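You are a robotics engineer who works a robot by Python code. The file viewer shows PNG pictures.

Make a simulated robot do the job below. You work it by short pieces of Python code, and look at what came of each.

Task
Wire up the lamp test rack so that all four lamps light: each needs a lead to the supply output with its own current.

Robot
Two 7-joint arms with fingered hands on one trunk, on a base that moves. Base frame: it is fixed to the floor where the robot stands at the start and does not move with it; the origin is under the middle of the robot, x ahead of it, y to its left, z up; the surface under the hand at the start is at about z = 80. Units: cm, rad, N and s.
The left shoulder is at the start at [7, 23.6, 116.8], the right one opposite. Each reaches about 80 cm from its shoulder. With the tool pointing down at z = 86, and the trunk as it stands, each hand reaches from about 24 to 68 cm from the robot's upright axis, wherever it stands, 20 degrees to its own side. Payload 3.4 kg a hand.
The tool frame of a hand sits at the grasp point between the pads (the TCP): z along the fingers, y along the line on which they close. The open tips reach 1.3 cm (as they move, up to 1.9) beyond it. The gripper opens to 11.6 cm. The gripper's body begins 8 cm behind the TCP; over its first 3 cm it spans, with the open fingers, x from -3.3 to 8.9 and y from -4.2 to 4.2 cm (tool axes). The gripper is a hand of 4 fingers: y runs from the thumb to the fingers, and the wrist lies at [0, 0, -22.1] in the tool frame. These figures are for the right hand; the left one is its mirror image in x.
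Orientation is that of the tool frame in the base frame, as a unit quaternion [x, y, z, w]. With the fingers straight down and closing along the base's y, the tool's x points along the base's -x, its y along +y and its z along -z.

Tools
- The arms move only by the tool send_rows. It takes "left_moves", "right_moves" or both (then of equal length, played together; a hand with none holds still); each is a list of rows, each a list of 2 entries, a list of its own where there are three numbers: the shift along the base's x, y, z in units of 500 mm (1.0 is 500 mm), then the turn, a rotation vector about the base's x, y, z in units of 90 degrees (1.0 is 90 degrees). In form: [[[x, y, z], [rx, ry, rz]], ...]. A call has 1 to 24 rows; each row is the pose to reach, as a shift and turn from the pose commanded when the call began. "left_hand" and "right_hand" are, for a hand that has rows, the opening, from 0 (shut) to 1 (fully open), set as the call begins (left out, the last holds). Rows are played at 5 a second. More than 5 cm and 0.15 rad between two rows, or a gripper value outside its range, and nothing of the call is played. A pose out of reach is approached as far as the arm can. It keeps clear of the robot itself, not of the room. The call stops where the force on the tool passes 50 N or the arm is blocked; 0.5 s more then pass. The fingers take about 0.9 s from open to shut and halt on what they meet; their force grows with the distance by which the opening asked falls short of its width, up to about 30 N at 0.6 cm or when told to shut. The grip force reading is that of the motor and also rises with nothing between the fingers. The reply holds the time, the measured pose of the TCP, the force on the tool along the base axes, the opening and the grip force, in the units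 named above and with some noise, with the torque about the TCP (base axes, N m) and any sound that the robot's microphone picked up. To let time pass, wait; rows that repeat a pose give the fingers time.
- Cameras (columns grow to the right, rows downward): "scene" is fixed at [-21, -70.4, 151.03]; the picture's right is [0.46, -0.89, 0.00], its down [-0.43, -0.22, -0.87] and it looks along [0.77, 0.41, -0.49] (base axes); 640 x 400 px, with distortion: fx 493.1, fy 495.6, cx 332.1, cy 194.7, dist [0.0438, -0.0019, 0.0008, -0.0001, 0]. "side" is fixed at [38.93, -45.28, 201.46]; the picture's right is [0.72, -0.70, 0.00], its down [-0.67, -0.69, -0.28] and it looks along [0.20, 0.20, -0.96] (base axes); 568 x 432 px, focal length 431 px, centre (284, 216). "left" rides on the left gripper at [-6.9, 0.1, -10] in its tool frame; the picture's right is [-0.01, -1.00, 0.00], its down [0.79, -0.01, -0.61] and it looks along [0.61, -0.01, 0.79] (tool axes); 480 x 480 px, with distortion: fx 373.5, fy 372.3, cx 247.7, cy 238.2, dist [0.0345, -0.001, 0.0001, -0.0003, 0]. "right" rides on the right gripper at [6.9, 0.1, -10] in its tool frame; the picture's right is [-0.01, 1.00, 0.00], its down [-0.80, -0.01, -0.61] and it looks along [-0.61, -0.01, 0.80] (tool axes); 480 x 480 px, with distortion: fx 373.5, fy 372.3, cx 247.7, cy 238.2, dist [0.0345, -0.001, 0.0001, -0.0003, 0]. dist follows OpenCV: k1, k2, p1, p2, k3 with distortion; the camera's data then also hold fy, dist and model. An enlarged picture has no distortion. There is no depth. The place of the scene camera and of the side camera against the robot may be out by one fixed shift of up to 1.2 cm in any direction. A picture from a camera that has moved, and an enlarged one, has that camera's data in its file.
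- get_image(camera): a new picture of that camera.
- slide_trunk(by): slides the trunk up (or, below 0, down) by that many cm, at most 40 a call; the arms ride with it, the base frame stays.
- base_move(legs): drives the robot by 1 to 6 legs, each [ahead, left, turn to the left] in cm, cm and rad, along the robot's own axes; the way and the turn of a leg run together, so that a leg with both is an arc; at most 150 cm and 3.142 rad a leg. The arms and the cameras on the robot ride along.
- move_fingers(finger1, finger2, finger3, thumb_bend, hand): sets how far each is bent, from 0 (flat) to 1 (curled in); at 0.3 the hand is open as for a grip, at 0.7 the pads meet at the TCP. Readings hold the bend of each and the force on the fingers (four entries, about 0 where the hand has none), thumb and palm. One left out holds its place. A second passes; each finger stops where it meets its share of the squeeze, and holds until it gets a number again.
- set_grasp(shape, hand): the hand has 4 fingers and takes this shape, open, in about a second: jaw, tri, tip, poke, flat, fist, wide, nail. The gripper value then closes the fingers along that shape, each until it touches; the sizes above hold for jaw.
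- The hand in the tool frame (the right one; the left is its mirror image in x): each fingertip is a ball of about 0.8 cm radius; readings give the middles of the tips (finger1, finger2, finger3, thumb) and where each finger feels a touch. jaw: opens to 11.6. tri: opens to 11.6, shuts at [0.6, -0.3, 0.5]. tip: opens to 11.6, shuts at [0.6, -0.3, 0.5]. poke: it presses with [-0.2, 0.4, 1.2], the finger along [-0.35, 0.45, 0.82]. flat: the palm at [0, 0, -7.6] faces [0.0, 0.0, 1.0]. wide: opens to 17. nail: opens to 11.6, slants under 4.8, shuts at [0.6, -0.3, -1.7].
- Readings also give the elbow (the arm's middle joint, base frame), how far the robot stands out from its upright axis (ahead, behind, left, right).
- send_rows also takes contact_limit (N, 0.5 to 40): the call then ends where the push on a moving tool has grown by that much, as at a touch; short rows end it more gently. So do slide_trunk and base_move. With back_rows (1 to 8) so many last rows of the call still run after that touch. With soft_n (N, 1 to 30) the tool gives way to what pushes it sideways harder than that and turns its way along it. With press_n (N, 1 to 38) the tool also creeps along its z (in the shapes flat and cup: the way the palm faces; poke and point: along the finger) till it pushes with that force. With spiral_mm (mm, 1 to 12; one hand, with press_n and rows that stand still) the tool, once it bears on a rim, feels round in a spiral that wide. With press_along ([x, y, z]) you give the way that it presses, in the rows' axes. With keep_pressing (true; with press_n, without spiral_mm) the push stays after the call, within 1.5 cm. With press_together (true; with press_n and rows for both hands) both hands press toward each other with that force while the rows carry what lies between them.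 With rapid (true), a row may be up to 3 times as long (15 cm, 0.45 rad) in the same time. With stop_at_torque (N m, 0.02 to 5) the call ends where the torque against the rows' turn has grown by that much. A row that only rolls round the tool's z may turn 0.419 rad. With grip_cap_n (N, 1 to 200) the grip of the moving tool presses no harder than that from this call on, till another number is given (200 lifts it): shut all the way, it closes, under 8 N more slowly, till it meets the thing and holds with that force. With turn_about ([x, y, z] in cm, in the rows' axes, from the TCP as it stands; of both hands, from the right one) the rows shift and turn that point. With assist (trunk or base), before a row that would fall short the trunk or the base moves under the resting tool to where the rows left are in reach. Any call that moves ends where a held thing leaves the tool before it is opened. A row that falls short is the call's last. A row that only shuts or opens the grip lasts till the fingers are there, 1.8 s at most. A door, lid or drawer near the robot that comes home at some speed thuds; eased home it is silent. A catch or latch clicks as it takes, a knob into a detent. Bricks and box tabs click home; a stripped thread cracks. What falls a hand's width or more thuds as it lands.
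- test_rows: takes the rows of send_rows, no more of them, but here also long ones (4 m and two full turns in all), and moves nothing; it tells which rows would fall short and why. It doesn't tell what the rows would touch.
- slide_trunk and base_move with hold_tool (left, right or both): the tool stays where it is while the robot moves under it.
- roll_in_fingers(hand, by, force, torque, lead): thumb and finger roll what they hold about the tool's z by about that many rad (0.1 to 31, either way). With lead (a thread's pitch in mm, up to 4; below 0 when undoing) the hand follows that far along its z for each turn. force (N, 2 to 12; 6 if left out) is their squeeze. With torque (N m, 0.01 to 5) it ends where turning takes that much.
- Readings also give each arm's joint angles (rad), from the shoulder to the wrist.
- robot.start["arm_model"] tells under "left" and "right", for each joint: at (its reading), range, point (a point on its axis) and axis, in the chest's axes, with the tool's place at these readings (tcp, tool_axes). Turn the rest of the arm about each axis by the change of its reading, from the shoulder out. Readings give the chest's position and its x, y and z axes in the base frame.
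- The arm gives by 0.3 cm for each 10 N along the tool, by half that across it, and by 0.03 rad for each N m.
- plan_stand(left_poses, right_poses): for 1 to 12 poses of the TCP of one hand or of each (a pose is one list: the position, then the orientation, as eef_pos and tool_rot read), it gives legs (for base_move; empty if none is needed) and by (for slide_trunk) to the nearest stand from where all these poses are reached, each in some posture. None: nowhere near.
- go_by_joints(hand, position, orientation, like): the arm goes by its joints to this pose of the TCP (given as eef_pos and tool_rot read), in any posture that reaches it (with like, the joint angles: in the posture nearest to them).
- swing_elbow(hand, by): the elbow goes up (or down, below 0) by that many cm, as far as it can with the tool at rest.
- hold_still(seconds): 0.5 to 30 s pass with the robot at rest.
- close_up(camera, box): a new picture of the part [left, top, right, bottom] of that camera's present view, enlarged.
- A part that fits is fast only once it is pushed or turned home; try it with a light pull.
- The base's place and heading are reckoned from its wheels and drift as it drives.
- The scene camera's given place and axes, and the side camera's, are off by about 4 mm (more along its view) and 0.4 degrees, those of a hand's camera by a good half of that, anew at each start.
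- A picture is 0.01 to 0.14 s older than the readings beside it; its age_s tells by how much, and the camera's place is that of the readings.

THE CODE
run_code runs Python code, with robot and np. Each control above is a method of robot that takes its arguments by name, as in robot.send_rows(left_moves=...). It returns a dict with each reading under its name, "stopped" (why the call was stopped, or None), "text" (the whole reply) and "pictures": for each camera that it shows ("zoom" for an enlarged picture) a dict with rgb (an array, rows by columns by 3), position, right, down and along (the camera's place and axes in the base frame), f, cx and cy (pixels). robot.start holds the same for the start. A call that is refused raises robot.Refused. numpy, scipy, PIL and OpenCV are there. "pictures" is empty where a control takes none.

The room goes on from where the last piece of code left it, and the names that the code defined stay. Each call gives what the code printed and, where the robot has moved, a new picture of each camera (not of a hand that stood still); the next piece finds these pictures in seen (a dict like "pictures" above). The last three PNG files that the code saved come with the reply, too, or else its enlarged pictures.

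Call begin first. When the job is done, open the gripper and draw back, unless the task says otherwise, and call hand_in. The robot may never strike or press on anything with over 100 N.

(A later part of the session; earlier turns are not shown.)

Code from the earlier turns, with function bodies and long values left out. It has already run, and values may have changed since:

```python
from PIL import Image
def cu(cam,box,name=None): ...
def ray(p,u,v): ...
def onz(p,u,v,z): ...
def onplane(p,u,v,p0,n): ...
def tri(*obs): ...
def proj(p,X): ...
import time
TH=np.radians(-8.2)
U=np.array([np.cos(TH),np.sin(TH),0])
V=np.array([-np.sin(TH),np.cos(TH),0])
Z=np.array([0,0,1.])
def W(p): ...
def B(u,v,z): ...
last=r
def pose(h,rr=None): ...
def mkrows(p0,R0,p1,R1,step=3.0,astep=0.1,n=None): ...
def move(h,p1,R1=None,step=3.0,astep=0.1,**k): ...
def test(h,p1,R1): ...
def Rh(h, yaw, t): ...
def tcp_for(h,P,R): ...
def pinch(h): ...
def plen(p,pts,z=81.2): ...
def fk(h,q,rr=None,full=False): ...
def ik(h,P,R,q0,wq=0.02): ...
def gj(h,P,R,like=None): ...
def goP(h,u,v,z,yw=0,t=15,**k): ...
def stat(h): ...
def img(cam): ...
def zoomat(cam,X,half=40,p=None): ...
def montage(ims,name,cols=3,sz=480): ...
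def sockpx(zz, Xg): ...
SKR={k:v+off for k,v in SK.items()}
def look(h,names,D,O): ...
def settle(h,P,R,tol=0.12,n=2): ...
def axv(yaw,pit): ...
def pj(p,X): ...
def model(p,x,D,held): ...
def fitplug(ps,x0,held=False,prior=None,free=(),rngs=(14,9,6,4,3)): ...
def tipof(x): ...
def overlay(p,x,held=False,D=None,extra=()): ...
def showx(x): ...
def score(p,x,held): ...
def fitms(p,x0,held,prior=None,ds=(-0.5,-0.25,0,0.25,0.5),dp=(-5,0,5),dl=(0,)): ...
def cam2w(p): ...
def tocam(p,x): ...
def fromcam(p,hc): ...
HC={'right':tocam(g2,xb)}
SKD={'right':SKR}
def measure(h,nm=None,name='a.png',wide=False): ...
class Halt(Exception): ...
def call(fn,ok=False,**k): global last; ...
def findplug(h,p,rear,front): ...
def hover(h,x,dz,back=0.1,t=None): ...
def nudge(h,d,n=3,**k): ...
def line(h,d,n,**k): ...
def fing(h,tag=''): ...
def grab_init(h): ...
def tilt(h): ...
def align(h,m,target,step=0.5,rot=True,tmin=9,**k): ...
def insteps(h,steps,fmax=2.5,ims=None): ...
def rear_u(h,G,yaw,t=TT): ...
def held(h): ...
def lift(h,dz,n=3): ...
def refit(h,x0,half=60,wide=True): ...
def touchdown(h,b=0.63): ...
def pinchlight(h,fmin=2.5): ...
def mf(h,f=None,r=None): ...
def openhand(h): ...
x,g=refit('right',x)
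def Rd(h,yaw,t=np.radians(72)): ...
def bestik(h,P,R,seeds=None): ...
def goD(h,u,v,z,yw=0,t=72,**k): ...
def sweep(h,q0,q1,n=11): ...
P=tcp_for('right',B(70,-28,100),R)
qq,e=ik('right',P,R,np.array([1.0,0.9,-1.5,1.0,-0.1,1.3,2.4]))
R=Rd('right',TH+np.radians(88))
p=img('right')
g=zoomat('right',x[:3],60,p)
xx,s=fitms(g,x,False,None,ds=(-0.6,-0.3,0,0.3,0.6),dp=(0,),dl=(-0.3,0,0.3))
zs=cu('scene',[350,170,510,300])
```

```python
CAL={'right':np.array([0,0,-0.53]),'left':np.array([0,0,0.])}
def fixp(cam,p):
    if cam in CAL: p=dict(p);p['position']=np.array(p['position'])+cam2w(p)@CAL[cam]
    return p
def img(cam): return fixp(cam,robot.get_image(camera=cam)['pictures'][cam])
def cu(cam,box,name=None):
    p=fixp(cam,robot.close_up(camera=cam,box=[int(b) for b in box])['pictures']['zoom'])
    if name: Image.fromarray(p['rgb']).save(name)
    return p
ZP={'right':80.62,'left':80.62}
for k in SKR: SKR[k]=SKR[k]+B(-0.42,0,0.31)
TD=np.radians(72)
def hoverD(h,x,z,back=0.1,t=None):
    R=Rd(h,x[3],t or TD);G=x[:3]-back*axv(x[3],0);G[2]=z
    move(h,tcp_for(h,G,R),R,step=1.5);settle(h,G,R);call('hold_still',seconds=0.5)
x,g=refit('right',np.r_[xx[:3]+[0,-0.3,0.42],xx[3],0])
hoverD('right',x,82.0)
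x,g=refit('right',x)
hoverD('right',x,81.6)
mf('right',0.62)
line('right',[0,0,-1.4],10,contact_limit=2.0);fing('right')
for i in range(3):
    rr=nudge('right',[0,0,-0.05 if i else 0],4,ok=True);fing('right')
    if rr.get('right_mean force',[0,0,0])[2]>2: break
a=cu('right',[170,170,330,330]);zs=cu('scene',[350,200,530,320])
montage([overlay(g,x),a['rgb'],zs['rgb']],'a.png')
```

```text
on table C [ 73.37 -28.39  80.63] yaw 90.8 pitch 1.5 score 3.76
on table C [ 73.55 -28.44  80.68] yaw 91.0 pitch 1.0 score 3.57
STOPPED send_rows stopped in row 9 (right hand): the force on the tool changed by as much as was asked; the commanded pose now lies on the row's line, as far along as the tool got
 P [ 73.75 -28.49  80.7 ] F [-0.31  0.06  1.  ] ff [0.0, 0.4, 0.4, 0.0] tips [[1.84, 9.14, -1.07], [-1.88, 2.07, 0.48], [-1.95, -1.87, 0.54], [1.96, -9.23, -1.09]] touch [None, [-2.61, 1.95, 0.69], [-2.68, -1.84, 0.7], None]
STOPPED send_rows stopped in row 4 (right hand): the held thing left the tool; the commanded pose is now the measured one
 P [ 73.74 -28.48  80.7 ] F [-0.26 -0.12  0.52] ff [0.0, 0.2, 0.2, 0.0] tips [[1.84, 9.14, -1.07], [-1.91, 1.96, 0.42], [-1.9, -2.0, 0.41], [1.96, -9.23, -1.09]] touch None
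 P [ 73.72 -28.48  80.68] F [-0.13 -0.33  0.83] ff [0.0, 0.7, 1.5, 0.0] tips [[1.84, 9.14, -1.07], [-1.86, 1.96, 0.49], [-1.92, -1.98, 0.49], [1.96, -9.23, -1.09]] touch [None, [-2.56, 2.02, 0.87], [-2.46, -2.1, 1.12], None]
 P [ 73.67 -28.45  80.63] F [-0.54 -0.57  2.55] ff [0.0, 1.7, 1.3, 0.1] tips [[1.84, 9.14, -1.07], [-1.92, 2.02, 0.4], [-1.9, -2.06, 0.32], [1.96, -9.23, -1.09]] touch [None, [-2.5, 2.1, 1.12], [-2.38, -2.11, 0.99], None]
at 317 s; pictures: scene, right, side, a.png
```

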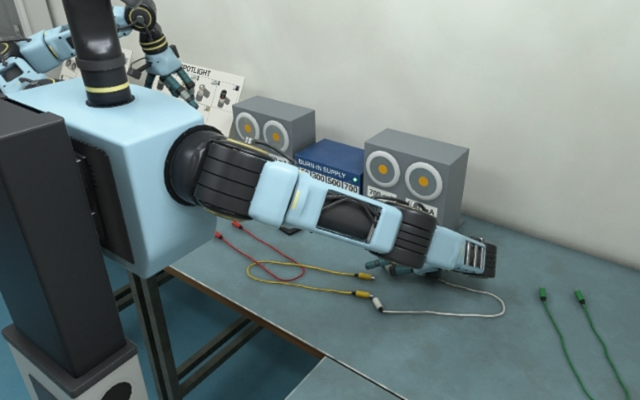

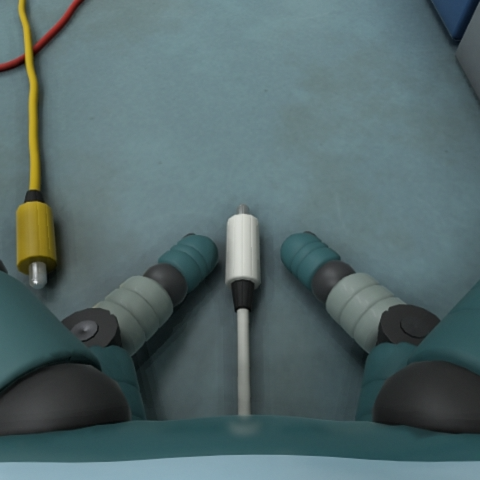

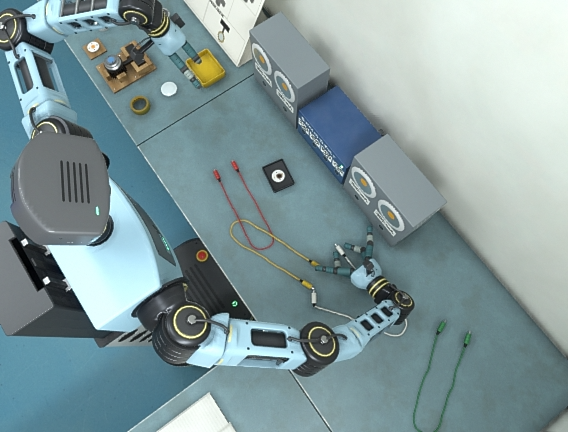

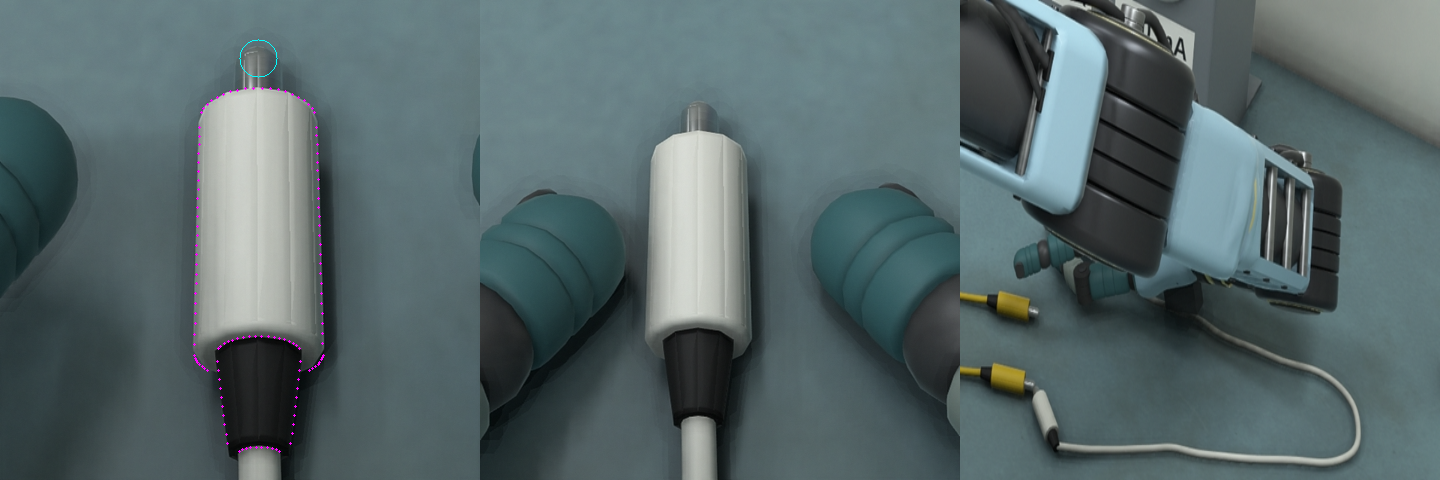

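```python
nudge('right',Z*0.12,3,ok=True)
nudge('right',-U*0.25-V*0.15,3,ok=True);fing('right')
nudge('right',-Z*0.04,3,ok=True);fing('right')
mf('right',0.65);fing('right')
mf('right',0.75);fing('right')
ims=[cu('right',[190,190,310,310])['rgb']]
lift('right',2,5);fing('right')
ims.append(cu('right',[190,190,310,310])['rgb'])
for i in range(4):
    line('right',U*1.5*(1 if i%2 else -1)+Z*0.3,4,ok=True)
fing('right')
ims.append(cu('right',[190,190,310,310])['rgb'])
montage(ims,'a.png')
```

```text
STOPPED send_rows stopped in row 3 (right hand): the held thing left the tool; the commanded pose is now the measured one
 P [ 73.59 -28.51  80.72] F [-0.3   0.29  0.25] ff [0.0, 0.0, 0.1, 0.1] tips [[1.84, 9.14, -1.07], [-1.89, 1.99, 0.54], [-1.88, -1.85, 0.55], [1.96, -9.23, -1.09]] touch None
 P [ 73.6  -28.49  80.72] F [ 0.65 -0.14  0.11] ff [0.1, 0.1, 0.0, 0.0] tips [[1.84, 9.14, -1.07], [-1.89, 1.99, 0.54], [-1.88, -1.85, 0.55], [1.96, -9.23, -1.09]] touch None
 P [ 73.59 -28.48  80.72] F [0.22 0.25 0.03] ff [0.1, 0.1, 0.0, 0.0] tips [[1.84, 9.14, -1.07], [-1.88, 1.51, 0.47], [-1.86, -1.67, 0.54], [1.96, -9.23, -1.09]] touch None
 P [ 73.59 -28.47  80.74] F [0.07 0.03 0.36] ff [0.0, 9.7, 9.6, 0.0] tips [[1.84, 9.14, -1.07], [-1.95, 1.14, 0.37], [-1.88, -1.22, 0.41], [1.96, -9.23, -1.09]] touch [None, [-1.96, 0.61, 0.4], [-2.02, -0.71, 0.48], None]
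 P [ 73.49 -28.68  82.8 ] F [ 0.21  0.64 -0.1 ] ff [0.1, 8.9, 8.8, 0.0] tips [[1.84, 9.14, -1.07], [-1.95, 1.14, 0.37], [-1.88, -1.22, 0.41], [1.96, -9.23, -1.09]] touch [None, [-1.97, 0.6, 0.41], [-1.97, -0.72, 0.45], None]
 P [ 73.49 -28.51  83.81] F [-0.31  0.06 -0.2 ] ff [0.0, 8.6, 8.6, 0.0] tips [[1.84, 9.14, -1.07], [-1.95, 1.14, 0.37], [-1.88, -1.22, 0.41], [1.96, -9.23, -1.09]] touch [None, [-2.06, 0.66, 0.36], [-2.02, -0.67, 0.4], None]
at 329 s; pictures: scene, right, side, a.png
```

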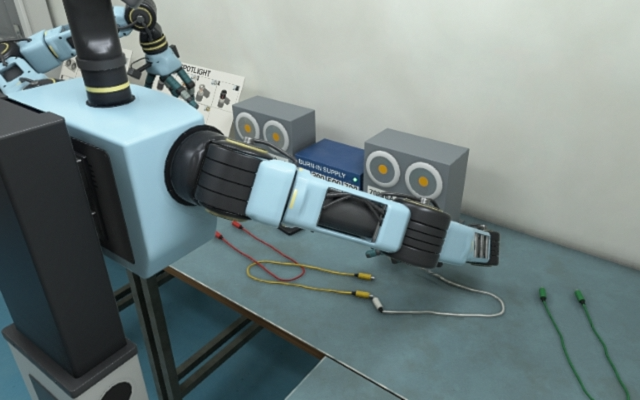

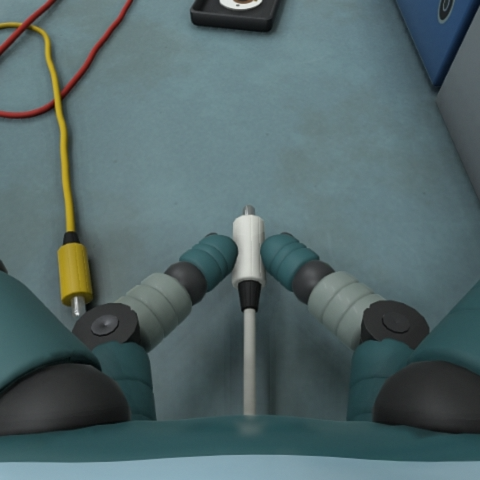

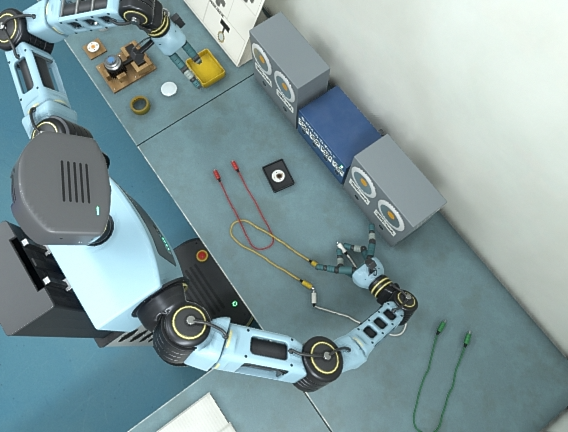

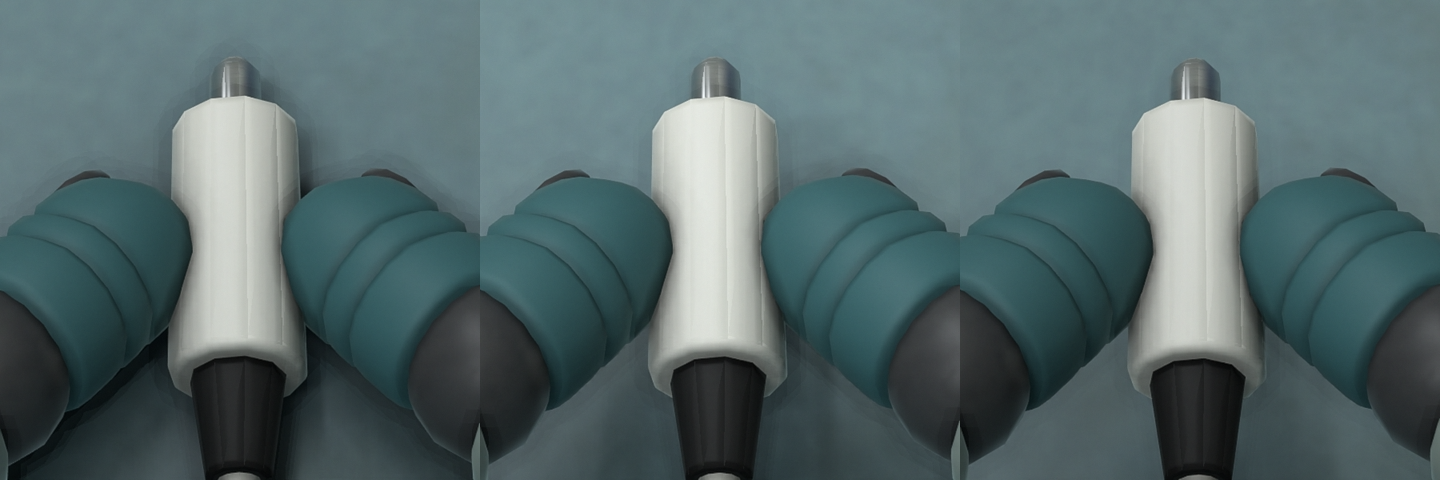

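```python
def model(p,x,D,held):
    C=x[:3];a=axv(x[3],x[4]);re_=C+a*(1.5-D['L'])
    w=p['position']-C;up=w-(w@a)*a;dist=np.linalg.norm(up);up/=dist;sd=np.cross(a,up)
    def pt(s,r,ph): return re_+np.outer(s+0*ph,a)+(r+0*ph)[:,None]*(np.outer(np.cos(ph),up)+np.outer(np.sin(ph),sd))
    cur=[];ph0=np.arccos(D['r']/dist)
    for sg in (1,-1):
        if held:
            for s in (np.linspace(0.03,0.3,6),np.linspace(2.05,D['L']-0.05,12)): cur.append(pt(s,D['r'],sg*ph0+0*s))
        else:
            s=np.linspace(0.1,D['L']-0.1,24);cur.append(pt(s,D['r'],sg*ph0+0*s))
        s=np.linspace(-D['Lr']+0.1,-0.1,10);cur.append(pt(s,D['rb']+(D['rb']-D['re'])*s/D['Lr'],sg*1.42+0*s))
        cur.append(pt(0,D['r'],sg*np.linspace(1.7,2.2,6)))
    cur.append(pt(D['L'],D['r'],np.linspace(-1,1,20)*1.3))
    cur.append(pt(0,D['rb'],np.linspace(-1.2,1.2,18)))
    cur.append(pt(-D['Lr'],D['rc'],np.linspace(-1.1,1.1,10)))
    P=[pj(p,c) for c in cur];N=[]
    for q in P:
        t=np.gradient(q,axis=0);t/=np.linalg.norm(t,axis=1)[:,None];N.append(np.c_[-t[:,1],t[:,0]])
    return np.vstack(P),np.vstack(N)
BOX=[180,180,320,320]
def grab_init(h):
    g=cu(h,BOX)
    t_,R=pose(h);tips=np.array(last[h+'_fingertips'][1:3]).mean(0);sx=1 if h=='right' else -1
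    a=R.apply([np.cos(TD)*sx,0,np.sin(TD)])
    C=t_+R.apply(tips)-Z*0.12
    x,s=fitms(g,np.r_[C,np.arctan2(a[1],a[0]),np.arcsin(a[2])],True,ds=(-0.5,-0.25,0,0.25,0.5),dp=(0,),dl=(-0.15,0.15))
    HC[h]=tocam(g,x);print('init',showx(x),round(s,2),HC[h],'C-tips',W(x[:3]-t_-R.apply(tips)));return overlay(g,x,True)
def measure(h,nm=None,name='a.png',wide=False):
    p=img(h);g=cu(h,BOX);x0=fromcam(g,HC[h])
    x,s=fitms(g,x0,True,ds=(-0.3,0,0.3) if wide else (0,),dp=(-8,0,8) if wide else (-3,0,3))
    if s>1.8: HC[h]=tocam(g,x)
    out=dict(x=x,tip=tipof(x),g=g,s=s)
    print(showx(x),'tip',W(out['tip']),'score',round(s,2),'incam',HC[h][0],HC[h][1])
    ims=[p['rgb']];ex=[]
    if nm:
        S=SKD[h][nm];zz=zoomat(h,S,50,p);px,im,dia=sockpx(zz,S)
        if px is not None:
            S2=onplane(zz,*px,S,U);print('socket seen',W(S2),'dia',round(dia,2));out['S']=S2;out['obs']=(zz,*px)
        else: out['S']=S;print('socket not fitted')
        print('socket - tip',W(out['S']-out['tip']));ex=[out['S']];ims.append(im)
    ims.insert(1,overlay(g,x,True,extra=ex))
    if name: montage(ims,name,cols=len(ims))
    return out
def testpath(h,wps,t=72):
    p0,R0=pose(h);rows=[];pp,RR=p0,R0
    for (u,v,z,yw) in wps:
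        R=Rd(h,TH+np.radians(yw),np.radians(t));P=tcp_for(h,B(u,v,z),R)
        rows.append([list(map(float,(P-p0)/50)),list(map(float,(R*R0.inv()).as_rotvec()/(np.pi/2)))])
    print(robot.test_rows(**{h+'_moves':rows})['text'])
ims=[grab_init('right')]
wps=[(74,-29,84.3,70),(74.5,-29.5,84.3,50),(75,-30,84.3,30),(76.5,-30.2,84.3,15),(78,-30.2,84.3,0),(84.3,-30.2,84.3,0)]
testpath('right',wps)
for u,v,z,yw in wps[:-1]:
    goD('right',u,v,z,yw,step=0.8,astep=0.05);stat('right')
fing('right')
m=measure('right','R300')
```

```text
init C [ 73.37 -28.41  83.65] yaw 91.1 pitch 2.5 3.27 (array([ 0.05,  0.67, 14.43]), array([-0.01, -0.84,  0.54])) C-tips [-0.08  0.21 -0.18]
every row is in reach
right fingertips at the last pose, as now bent (base frame): [[77.4, -51.0, 88.5], [78.8, -43.0, 84.4], [79.2, -40.8, 84.4], [80.1, -32.8, 88.5]]
right P [ 73.86 -28.97  84.49] q [0.925, 1.176, -1.543, 1.349, -0.094, 0.941, 2.613] F [-0.7, -1.2, -0.6] elbow [ 41.72 -50.76 110.84] chest z 118.79
right P [ 74.54 -29.59  84.16] q [0.724, 1.314, -1.419, 1.641, 0.26, 0.531, 2.365] F [0.2, 0.0, -0.1] elbow [ 38.06 -52.52 112.03] chest z 118.79
right P [ 75.04 -30.04  84.35] q [0.148, 1.312, -0.86, 1.89, 1.363, 0.239, 1.274] F [0.2, -0.9, 0.3] elbow [ 34.29 -52.61 110.36] chest z 118.79
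right P [ 76.58 -30.2   84.23] q [0.209, 1.232, -0.941, 1.967, 2.267, 0.482, 0.412] F [0.5, 0.2, 0.1] elbow [ 35.29 -51.88 108.15] chest z 118.98
right P [ 78.   -30.27  84.4 ] q [0.271, 1.086, -0.977, 1.988, 2.524, 0.808, 0.162] F [0.5, -1.3, -0.4] elbow [ 36.68 -49.64 105.14] chest z 118.98
 P [ 78.   -30.27  84.4 ] F [ 0.68 -1.22 -0.4 ] ff [0.0, 7.7, 7.6, 0.0] tips [[1.84, 9.14, -1.07], [-1.95, 1.14, 0.37], [-1.93, -1.09, 0.41], [1.96, -9.23, -1.09]] touch [None, [-2.18, 0.64, 0.36], [-2.14, -0.62, 0.51], None]
C [ 78.15 -30.28  83.86] yaw 1.1 pitch 5.2 tip [ 80.48 -30.24  84.07] score 3.38 incam [ 0.07  0.8  14.66] [-0.03 -0.87  0.49]
socket seen [ 85.76 -30.3   84.45] dia 1.73
socket - tip [ 5.28 -0.07  0.38]
at 339 s; pictures: scene, right, side, a.png
```

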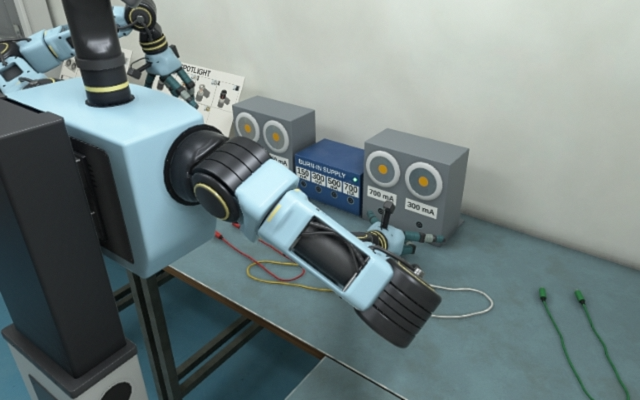

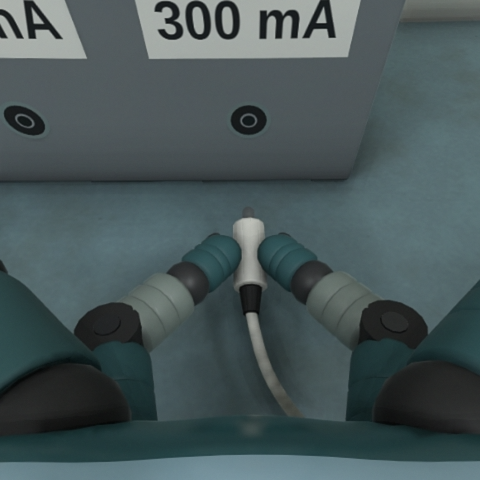

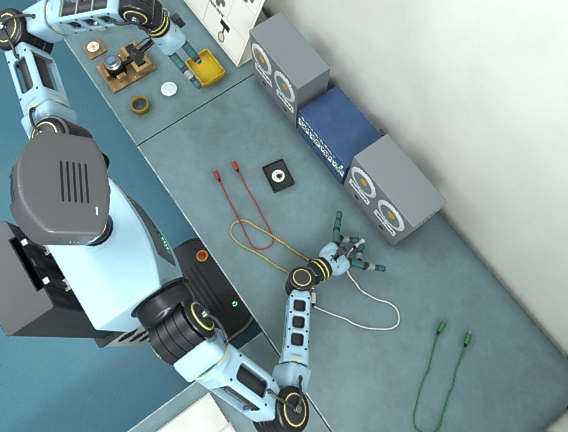

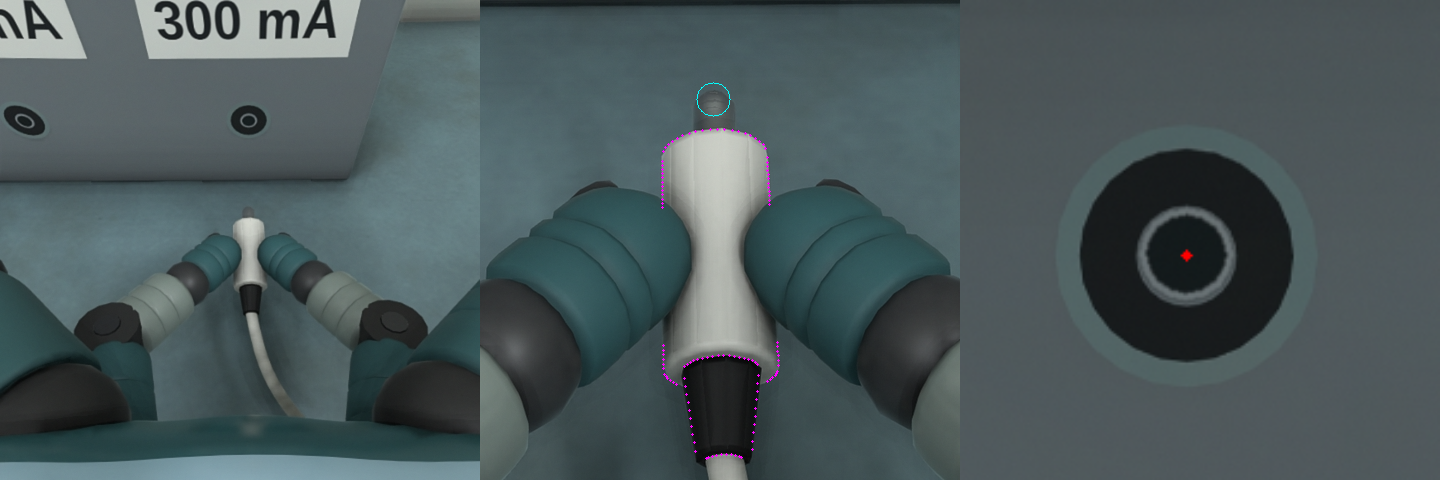

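```python
TD=np.radians(75)
goD('right',79,-30.2,81.6,0,t=75,step=0.8,astep=0.05);fing('right')
def reseat(h,zmin=80.55,fmax=16):
    for i in range(14):
        z=pinch(h)[2]
        d=0.25 if z>81.0 else 0.12
        rr=nudge(h,-Z*d,3,ok=True);F=rr.get(h+'_mean force',rr[h+'_ft_force'])
        print('z %.2f Fz %.1f'%(pinch(h)[2],F[2]),rr[h+'_finger forces'][1:3],rr.get(h+'_touch'))
        if F[2]>fmax or pinch(h)[2]<zmin: break
reseat('right',80.6,14)
a=cu('right',BOX,'a.png')
```

```text
P [ 78.92 -30.03  81.54] F [0.41 0.67 2.8 ] ff [0.1, 0.0, 0.0, 0.0] tips [[1.84, 9.14, -1.07], [-1.91, 0.58, 0.14], [-1.85, -0.63, 0.19], [1.96, -9.23, -1.09]] touch None
z 81.63 Fz 7.3 [8.8, 9.4] [None, [-2.12, 0.19, 0.29], [-2.2, -0.18, 0.31], None]
z 81.60 Fz 12.8 [11.3, 11.7] [None, [-2.17, 0.1, 0.3], [-2.23, -0.28, 0.43], None]
z 81.58 Fz 16.7 [13.2, 12.6] [None, [-2.19, 0.3, 0.27], [-2.25, -0.32, 0.42], None]
at 342 s; pictures: scene, right, side, a.png
```

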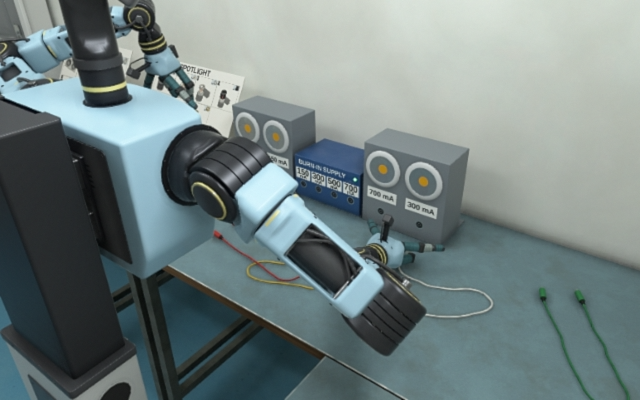

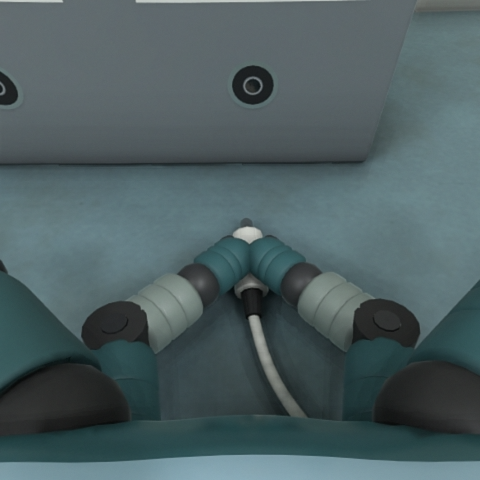

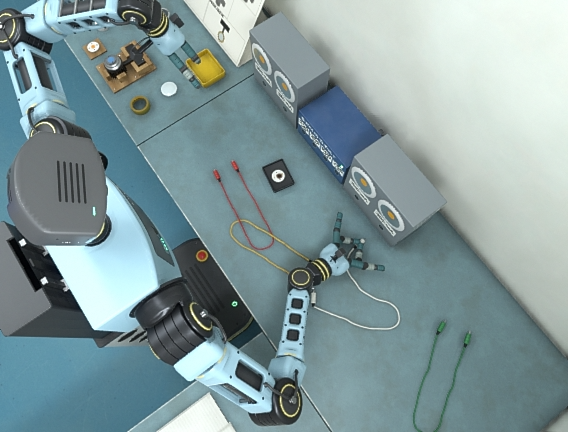

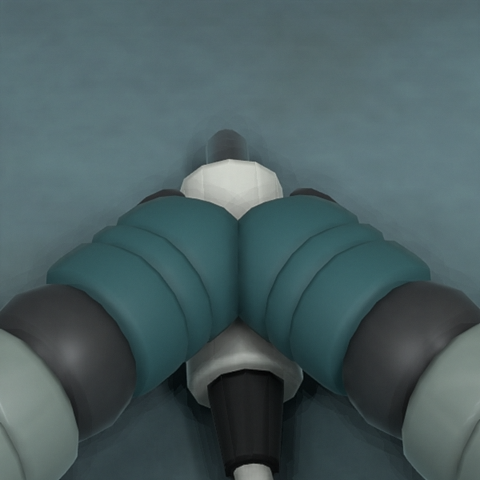

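```python
nudge('right',Z*0.3,3,ok=True)
mf('right',0.6);call('hold_still',seconds=1);fing('right')
p=img('right');Image.fromarray(p['rgb']).resize((960,960)).save('a.png')
```

```text
P [ 78.89 -30.11  81.24] F [ 0.18 -0.36  0.09] ff [0.0, 0.1, 0.3, 0.0] tips [[1.84, 9.14, -1.07], [-1.86, 2.27, 0.38], [-1.92, -2.33, 0.46], [1.96, -9.23, -1.09]] touch None
at 345 s; pictures: scene, right, side, a.png
```

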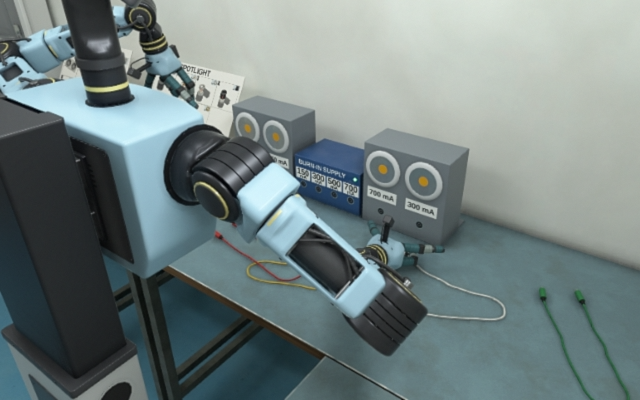

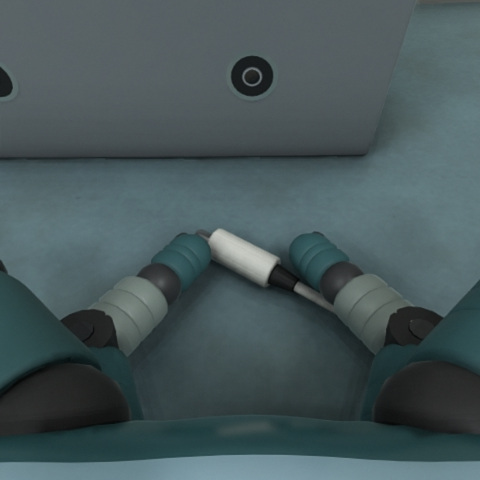

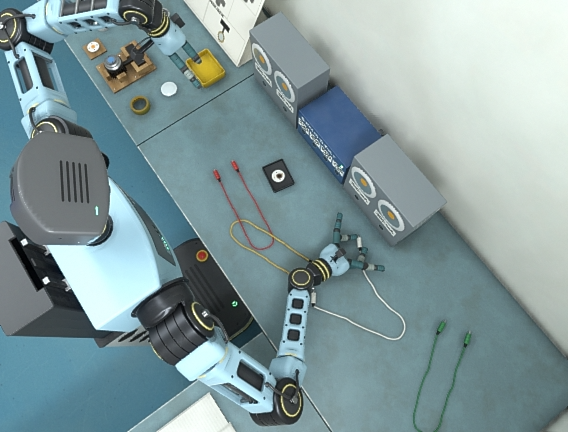

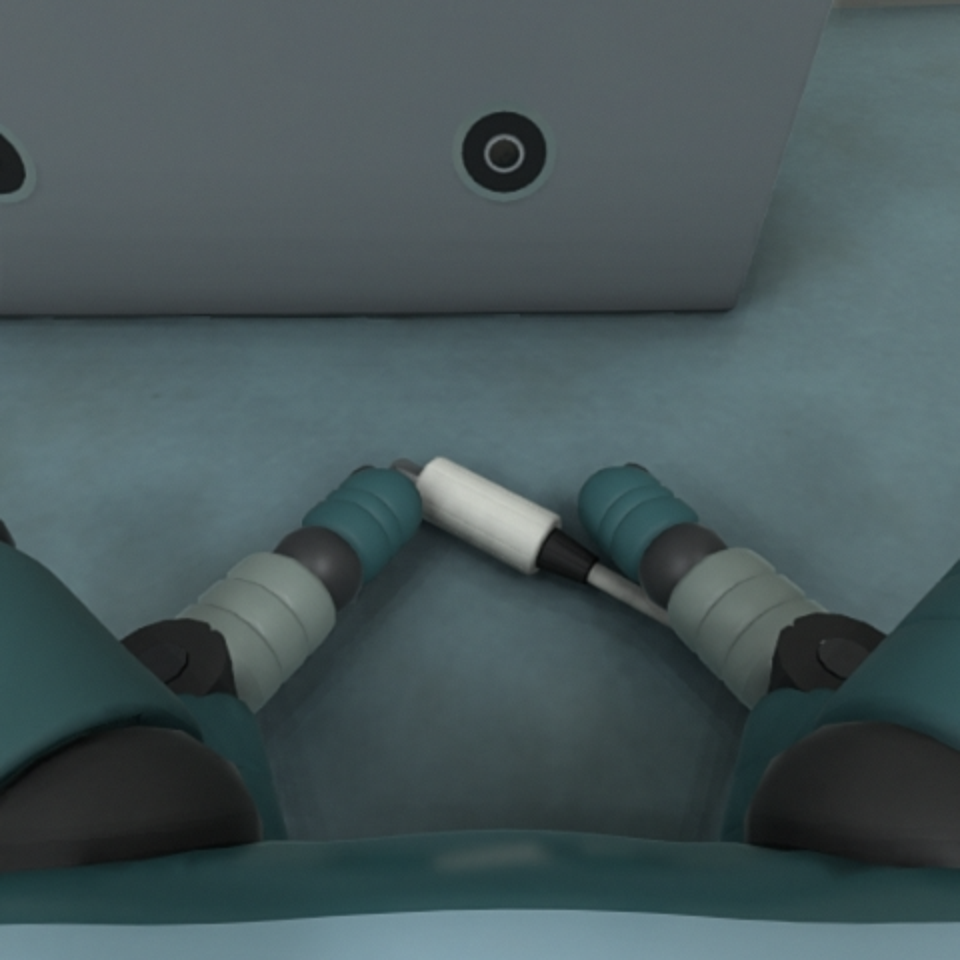

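```python
x=findplug('right',p,(270,271),(214,241));print(showx(x))
line('right',Z*2.5,3,ok=True)
for i in range(2): mf('right',0.58,0.42)
x,g=refit('right',x)
hoverD('right',x,83.5);stat('right')
x,g=refit('right',x)
hoverD('right',x,81.6)
x,g=refit('right',x)
hoverD('right',x,81.3)
def downD(h):
    mf(h,0.63)
    line(h,[0,0,-1.2],8,contact_limit=2.0)
    for i in range(6):
        rr=nudge(h,[0,0,-0.06 if i else 0],4,ok=True)
        if max(rr[h+'_finger forces'][1:3])>0.35: break
        if rr.get(h+'_mean force',[0,0,0])[2]>2.5: fing(h,'other touch');raise Halt('something else touches')
    fing(h,'down')
downD('right')
montage([overlay(g,x),cu('right',BOX)['rgb']],'a.png',cols=2)
```

```text
C [ 79.06 -29.75  80.62] yaw 56.4 pitch 0.0
on table C [ 78.98 -29.94  80.61] yaw 57.8 pitch 1.6 score 4.26
right P [ 78.93 -30.22  83.58] q [0.942, 1.105, -1.609, 1.26, 0.176, 0.815, 2.471] F [-0.6, 0.2, 0.3] elbow [ 43.08 -50.03 110.36] chest z 118.98
on table C [ 79.11 -29.97  80.63] yaw 56.9 pitch 0.7 score 3.77
on table C [ 79.02 -30.04  80.59] yaw 57.0 pitch -0.2 score 3.66
STOPPED send_rows stopped in row 7 (right hand): the force on the tool changed by as much as was asked; the commanded pose now lies on the row's line, as far along as the tool got
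down P [ 78.96 -30.12  80.85] F [-0.97 -0.11  2.22] ff [0.0, 1.6, 0.9, 0.0] tips [[1.91, 4.89, 0.53], [-1.86, 1.77, 0.53], [-1.85, -1.83, 0.45], [1.87, -4.71, 0.52]] touch [None, [-2.5, 1.83, 1.01], [-2.45, -1.83, 0.81], None]
at 361 s; pictures: scene, right, side, a.png
```

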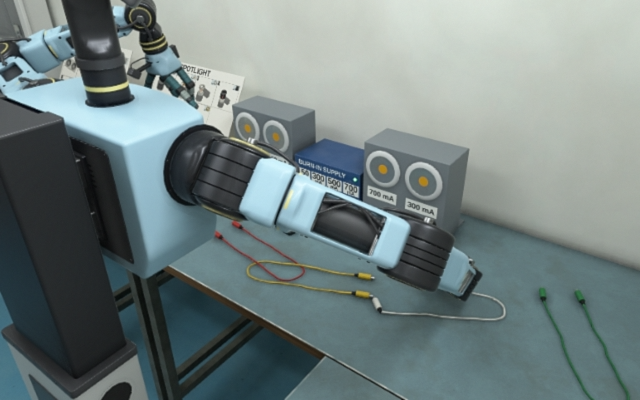

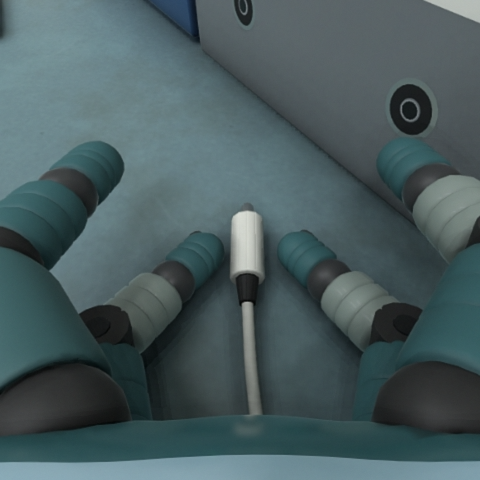

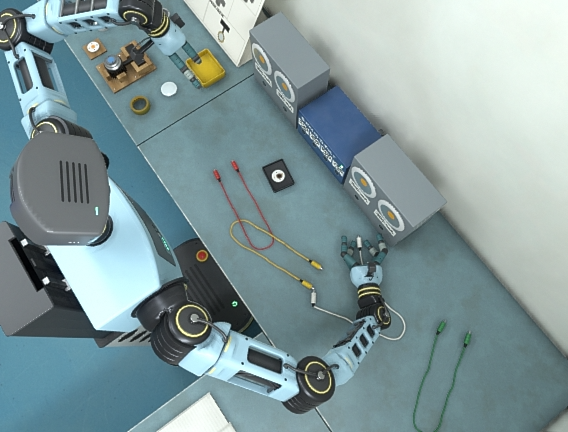

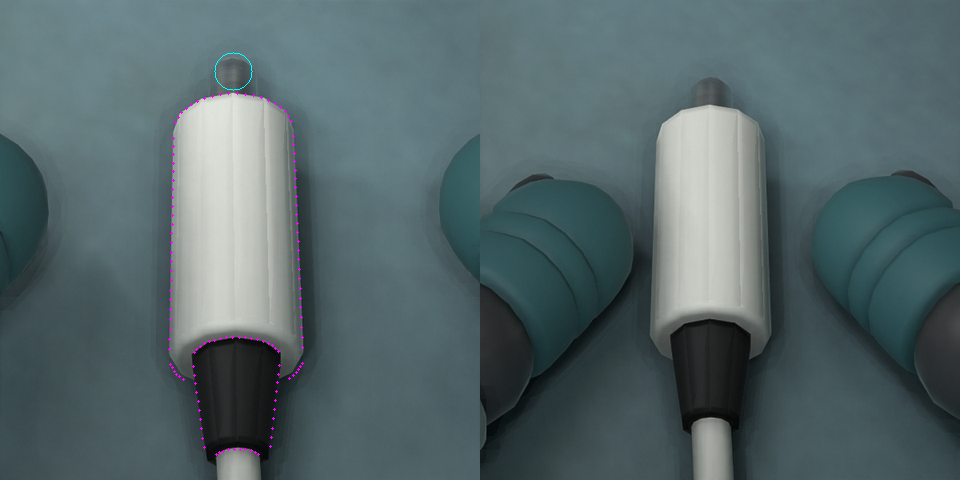

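```python
def theta(h,n=6):
    T=[]
    for i in range(n):
        rr=call('hold_still',seconds=0.5,ok=True);t=rr.get(h+'_touch')
        if not t or t[1] is None or t[2] is None: print('no touch');return None
        T.append([t[1],t[2]])
    T=np.array(T);dx=(abs(T[...,0]).mean()-1.9)
    print('contact below tips by %.2f (%.0f deg)'%(dx,np.degrees(np.arcsin(np.clip(dx/0.6,-1,1)))),'z %.2f'%T[...,2].mean(),'ff',rr[h+'_finger forces'][1:3]);return dx
mf('right',0.68);fing('right')
for i in range(4):
    rr=nudge('right',-Z*0.06,4,ok=True);fing('right')
    if rr.get('right_mean force',[0,0,0])[2]>6: break
lift('right',1.0,4);fing('right')
t0=time.time();theta('right');print(time.time()-t0)
ims=[grab_init('right')];montage(ims,'a.png',cols=1)
```

```text
P [ 79.   -30.15  80.87] F [-0.4  -0.65  3.28] ff [0.0, 3.6, 3.0, 0.1] tips [[1.91, 4.89, 0.53], [-1.87, 1.29, 0.55], [-1.89, -1.13, 0.69], [1.87, -4.71, 0.52]] touch [None, [-2.24, 1.02, 0.79], [-2.01, -0.79, 0.73], None]
 P [ 78.99 -30.13  80.87] F [-0.32 -0.74  2.85] ff [0.1, 3.5, 3.2, 0.0] tips [[1.91, 4.89, 0.53], [-1.94, 1.41, 0.6], [-1.89, -1.13, 0.69], [1.87, -4.71, 0.52]] touch [None, [-2.19, 1.02, 0.8], [-2.06, -0.77, 0.68], None]
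 P [ 78.96 -30.12  80.86] F [-0.29 -0.19  4.73] ff [0.0, 4.5, 3.7, 0.1] tips [[1.91, 4.89, 0.53], [-1.94, 1.41, 0.6], [-1.89, -1.13, 0.69], [1.87, -4.71, 0.52]] touch [None, [-2.1, 1.17, 0.87], [-2.11, -0.89, 0.82], None]
 P [ 78.96 -30.12  80.86] F [ 0.39 -0.44  5.24] ff [0.0, 4.6, 3.7, 0.1] tips [[1.91, 4.89, 0.53], [-1.94, 1.41, 0.6], [-1.89, -1.13, 0.69], [1.87, -4.71, 0.52]] touch [None, [-2.19, 1.18, 0.92], [-2.04, -0.94, 0.79], None]
STOPPED send_rows stopped in row 3 (right hand): the held thing left the tool; the commanded pose is now the measured one
 P [ 78.95 -30.14  80.86] F [ 0.5  -1.55  6.23] ff [0.0, 3.2, 3.5, 0.1] tips [[1.91, 4.89, 0.53], [-1.94, 1.41, 0.6], [-1.89, -1.13, 0.69], [1.87, -4.71, 0.52]] touch [None, [-2.16, 1.14, 0.81], [-2.13, -0.87, 0.77], None]
 P [ 79.14 -30.03  81.5 ] F [-0.13 -0.52 -1.  ] ff [0.0, 1.8, 1.8, 0.1] tips [[1.91, 4.89, 0.53], [-1.94, 1.41, 0.6], [-1.89, -1.13, 0.69], [1.87, -4.71, 0.52]] touch [None, [-1.88, 0.69, 0.65], [-1.89, -0.5, 0.59], None]
contact below tips by -0.00 (-0 deg) z 0.60 ff [1.8, 1.6]
2.704108715057373
init C [ 79.38 -29.9   81.47] yaw 58.7 pitch 2.7 3.44 (array([ 0.17,  0.46, 14.42]), array([-0.03, -0.81,  0.58])) C-tips [ 0.07  0.13 -0.  ]
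at 370 s; pictures: scene, right, side, a.png
```

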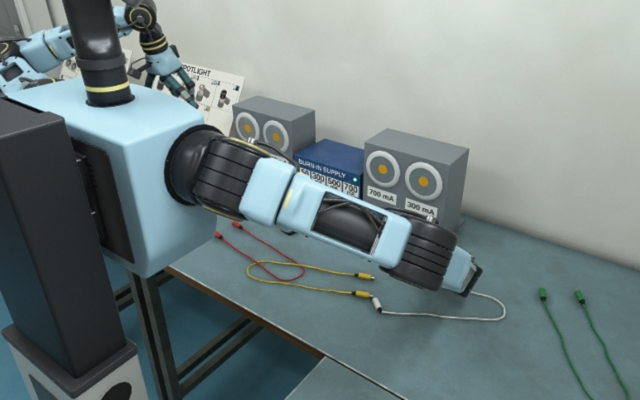

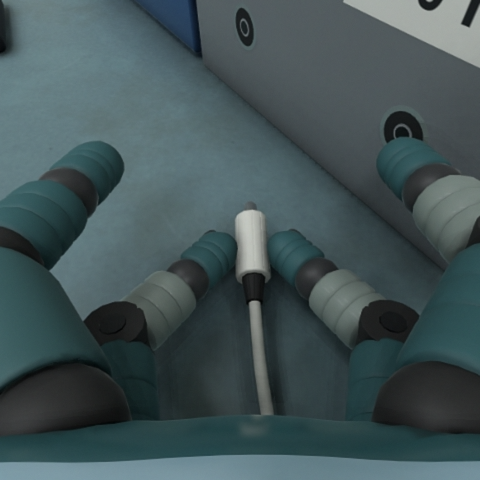

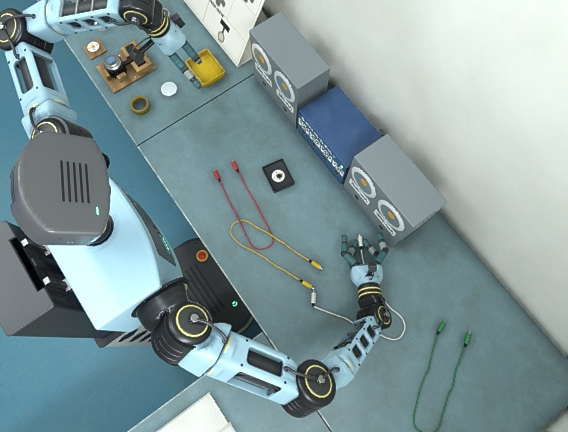

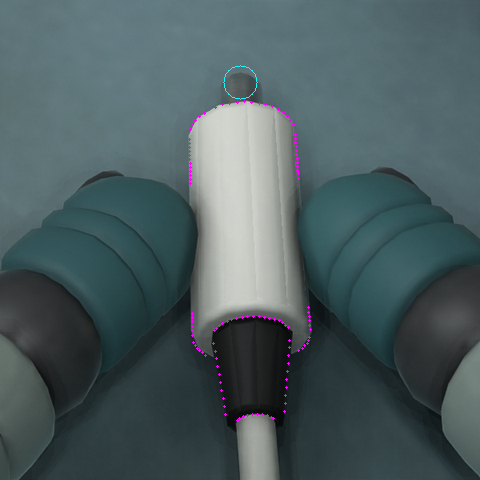

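```python
mf('right',0.695);fing('right');theta('right',3)
for u,v,z,yw in [(78.5,-30.2,82,40),(78.5,-30.2,82.3,20),(79,-30.2,82.5,-1)]:
    goD('right',u,v,z,yw,t=75,step=0.8,astep=0.05);stat('right');m=measure('right',None,None)
fing('right');theta('right',3)
for i in range(2): mf('right',None,0.0);fing('right')
theta('right',3)
m=measure('right','R300')
```

```text
P [ 79.11 -30.07  81.53] F [-0.03  0.02  0.1 ] ff [0.0, 5.8, 5.8, 0.1] tips [[1.91, 4.89, 0.53], [-1.84, 1.54, 0.62], [-1.87, -0.82, 0.39], [1.87, -4.71, 0.52]] touch [None, [-1.88, 0.92, 0.54], [-1.82, -0.47, 0.51], None]
contact below tips by -0.04 (-4 deg) z 0.57 ff [5.7, 5.9]
right P [ 78.53 -30.29  82.21] q [0.641, 1.192, -1.353, 1.538, 0.592, 0.463, 2.07] F [-0.9, -0.7, 0.6] elbow [ 39.59 -51.15 109.1 ] chest z 118.98
C [ 78.95 -29.89  81.44] yaw 40.7 pitch 7.9 tip [ 80.7  -28.38  81.77] score 1.18 incam [ 0.17  0.46 14.42] [-0.03 -0.81  0.58]
right P [ 78.51 -30.15  82.14] q [-0.028, 1.011, -0.586, 1.778, 1.787, 0.202, 0.677] F [-0.6, 0.1, -0.6] elbow [ 33.33 -49.23 103.2 ] chest z 118.97
C [ 78.82 -30.17  82.03] yaw 19.1 pitch 1.9 tip [ 81.03 -29.41  82.11] score 1.33 incam [ 0.17  0.46 14.42] [-0.03 -0.81  0.58]
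right P [ 78.93 -30.15  82.46] q [0.091, 0.922, -0.773, 1.876, 2.368, 0.717, 0.131] F [-0.5, 0.6, 0.4] elbow [ 34.95 -47.46 101.33] chest z 118.98
C [ 79.29 -30.31  82.2 ] yaw -1.7 pitch 2.2 tip [ 81.62 -30.38  82.29] score 1.39 incam [ 0.17  0.46 14.42] [-0.03 -0.81  0.58]
 P [ 78.93 -30.15  82.46] F [-0.58  0.52  0.4 ] ff [0.1, 5.9, 5.8, 0.0] tips [[1.91, 4.89, 0.53], [-1.95, 1.75, 0.67], [-1.94, -0.82, 0.43], [1.87, -4.71, 0.52]] touch [None, [-1.97, 1.09, 0.55], [-1.82, -0.19, 0.53], None]
contact below tips by -0.06 (-6 deg) z 0.55 ff [5.9, 5.9]
 P [ 78.94 -30.19  82.5 ] F [-0.16 -0.01  0.13] ff [0.0, 3.2, 3.3, 0.0] tips [[1.91, 7.75, -0.35], [-1.95, 1.11, 0.66], [-1.93, -1.42, 0.5], [1.89, -9.16, -1.09]] touch [None, [-1.9, 0.51, 0.59], [-1.91, -0.76, 0.48], None]
 P [ 78.94 -30.19  82.5 ] F [-0.    0.07 -0.34] ff [0.0, 3.1, 3.0, 0.0] tips [[1.95, 9.14, -1.08], [-1.95, 1.11, 0.66], [-1.93, -1.42, 0.5], [1.89, -9.16, -1.09]] touch [None, [-1.94, 0.48, 0.66], [-1.95, -0.81, 0.58], None]
contact below tips by -0.02 (-2 deg) z 0.59 ff [3.1, 3.2]
C [ 79.06 -30.09  82.53] yaw 0.8 pitch 3.1 tip [ 81.39 -30.06  82.66] score 2.14 incam [ 0.04  0.45 14.2 ] [-0.03 -0.83  0.56]
socket seen [ 85.76 -30.25  84.43] dia 1.74
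socket - tip [ 4.37 -0.19  1.77]
at 384 s; pictures: scene, right, side, a.png
```

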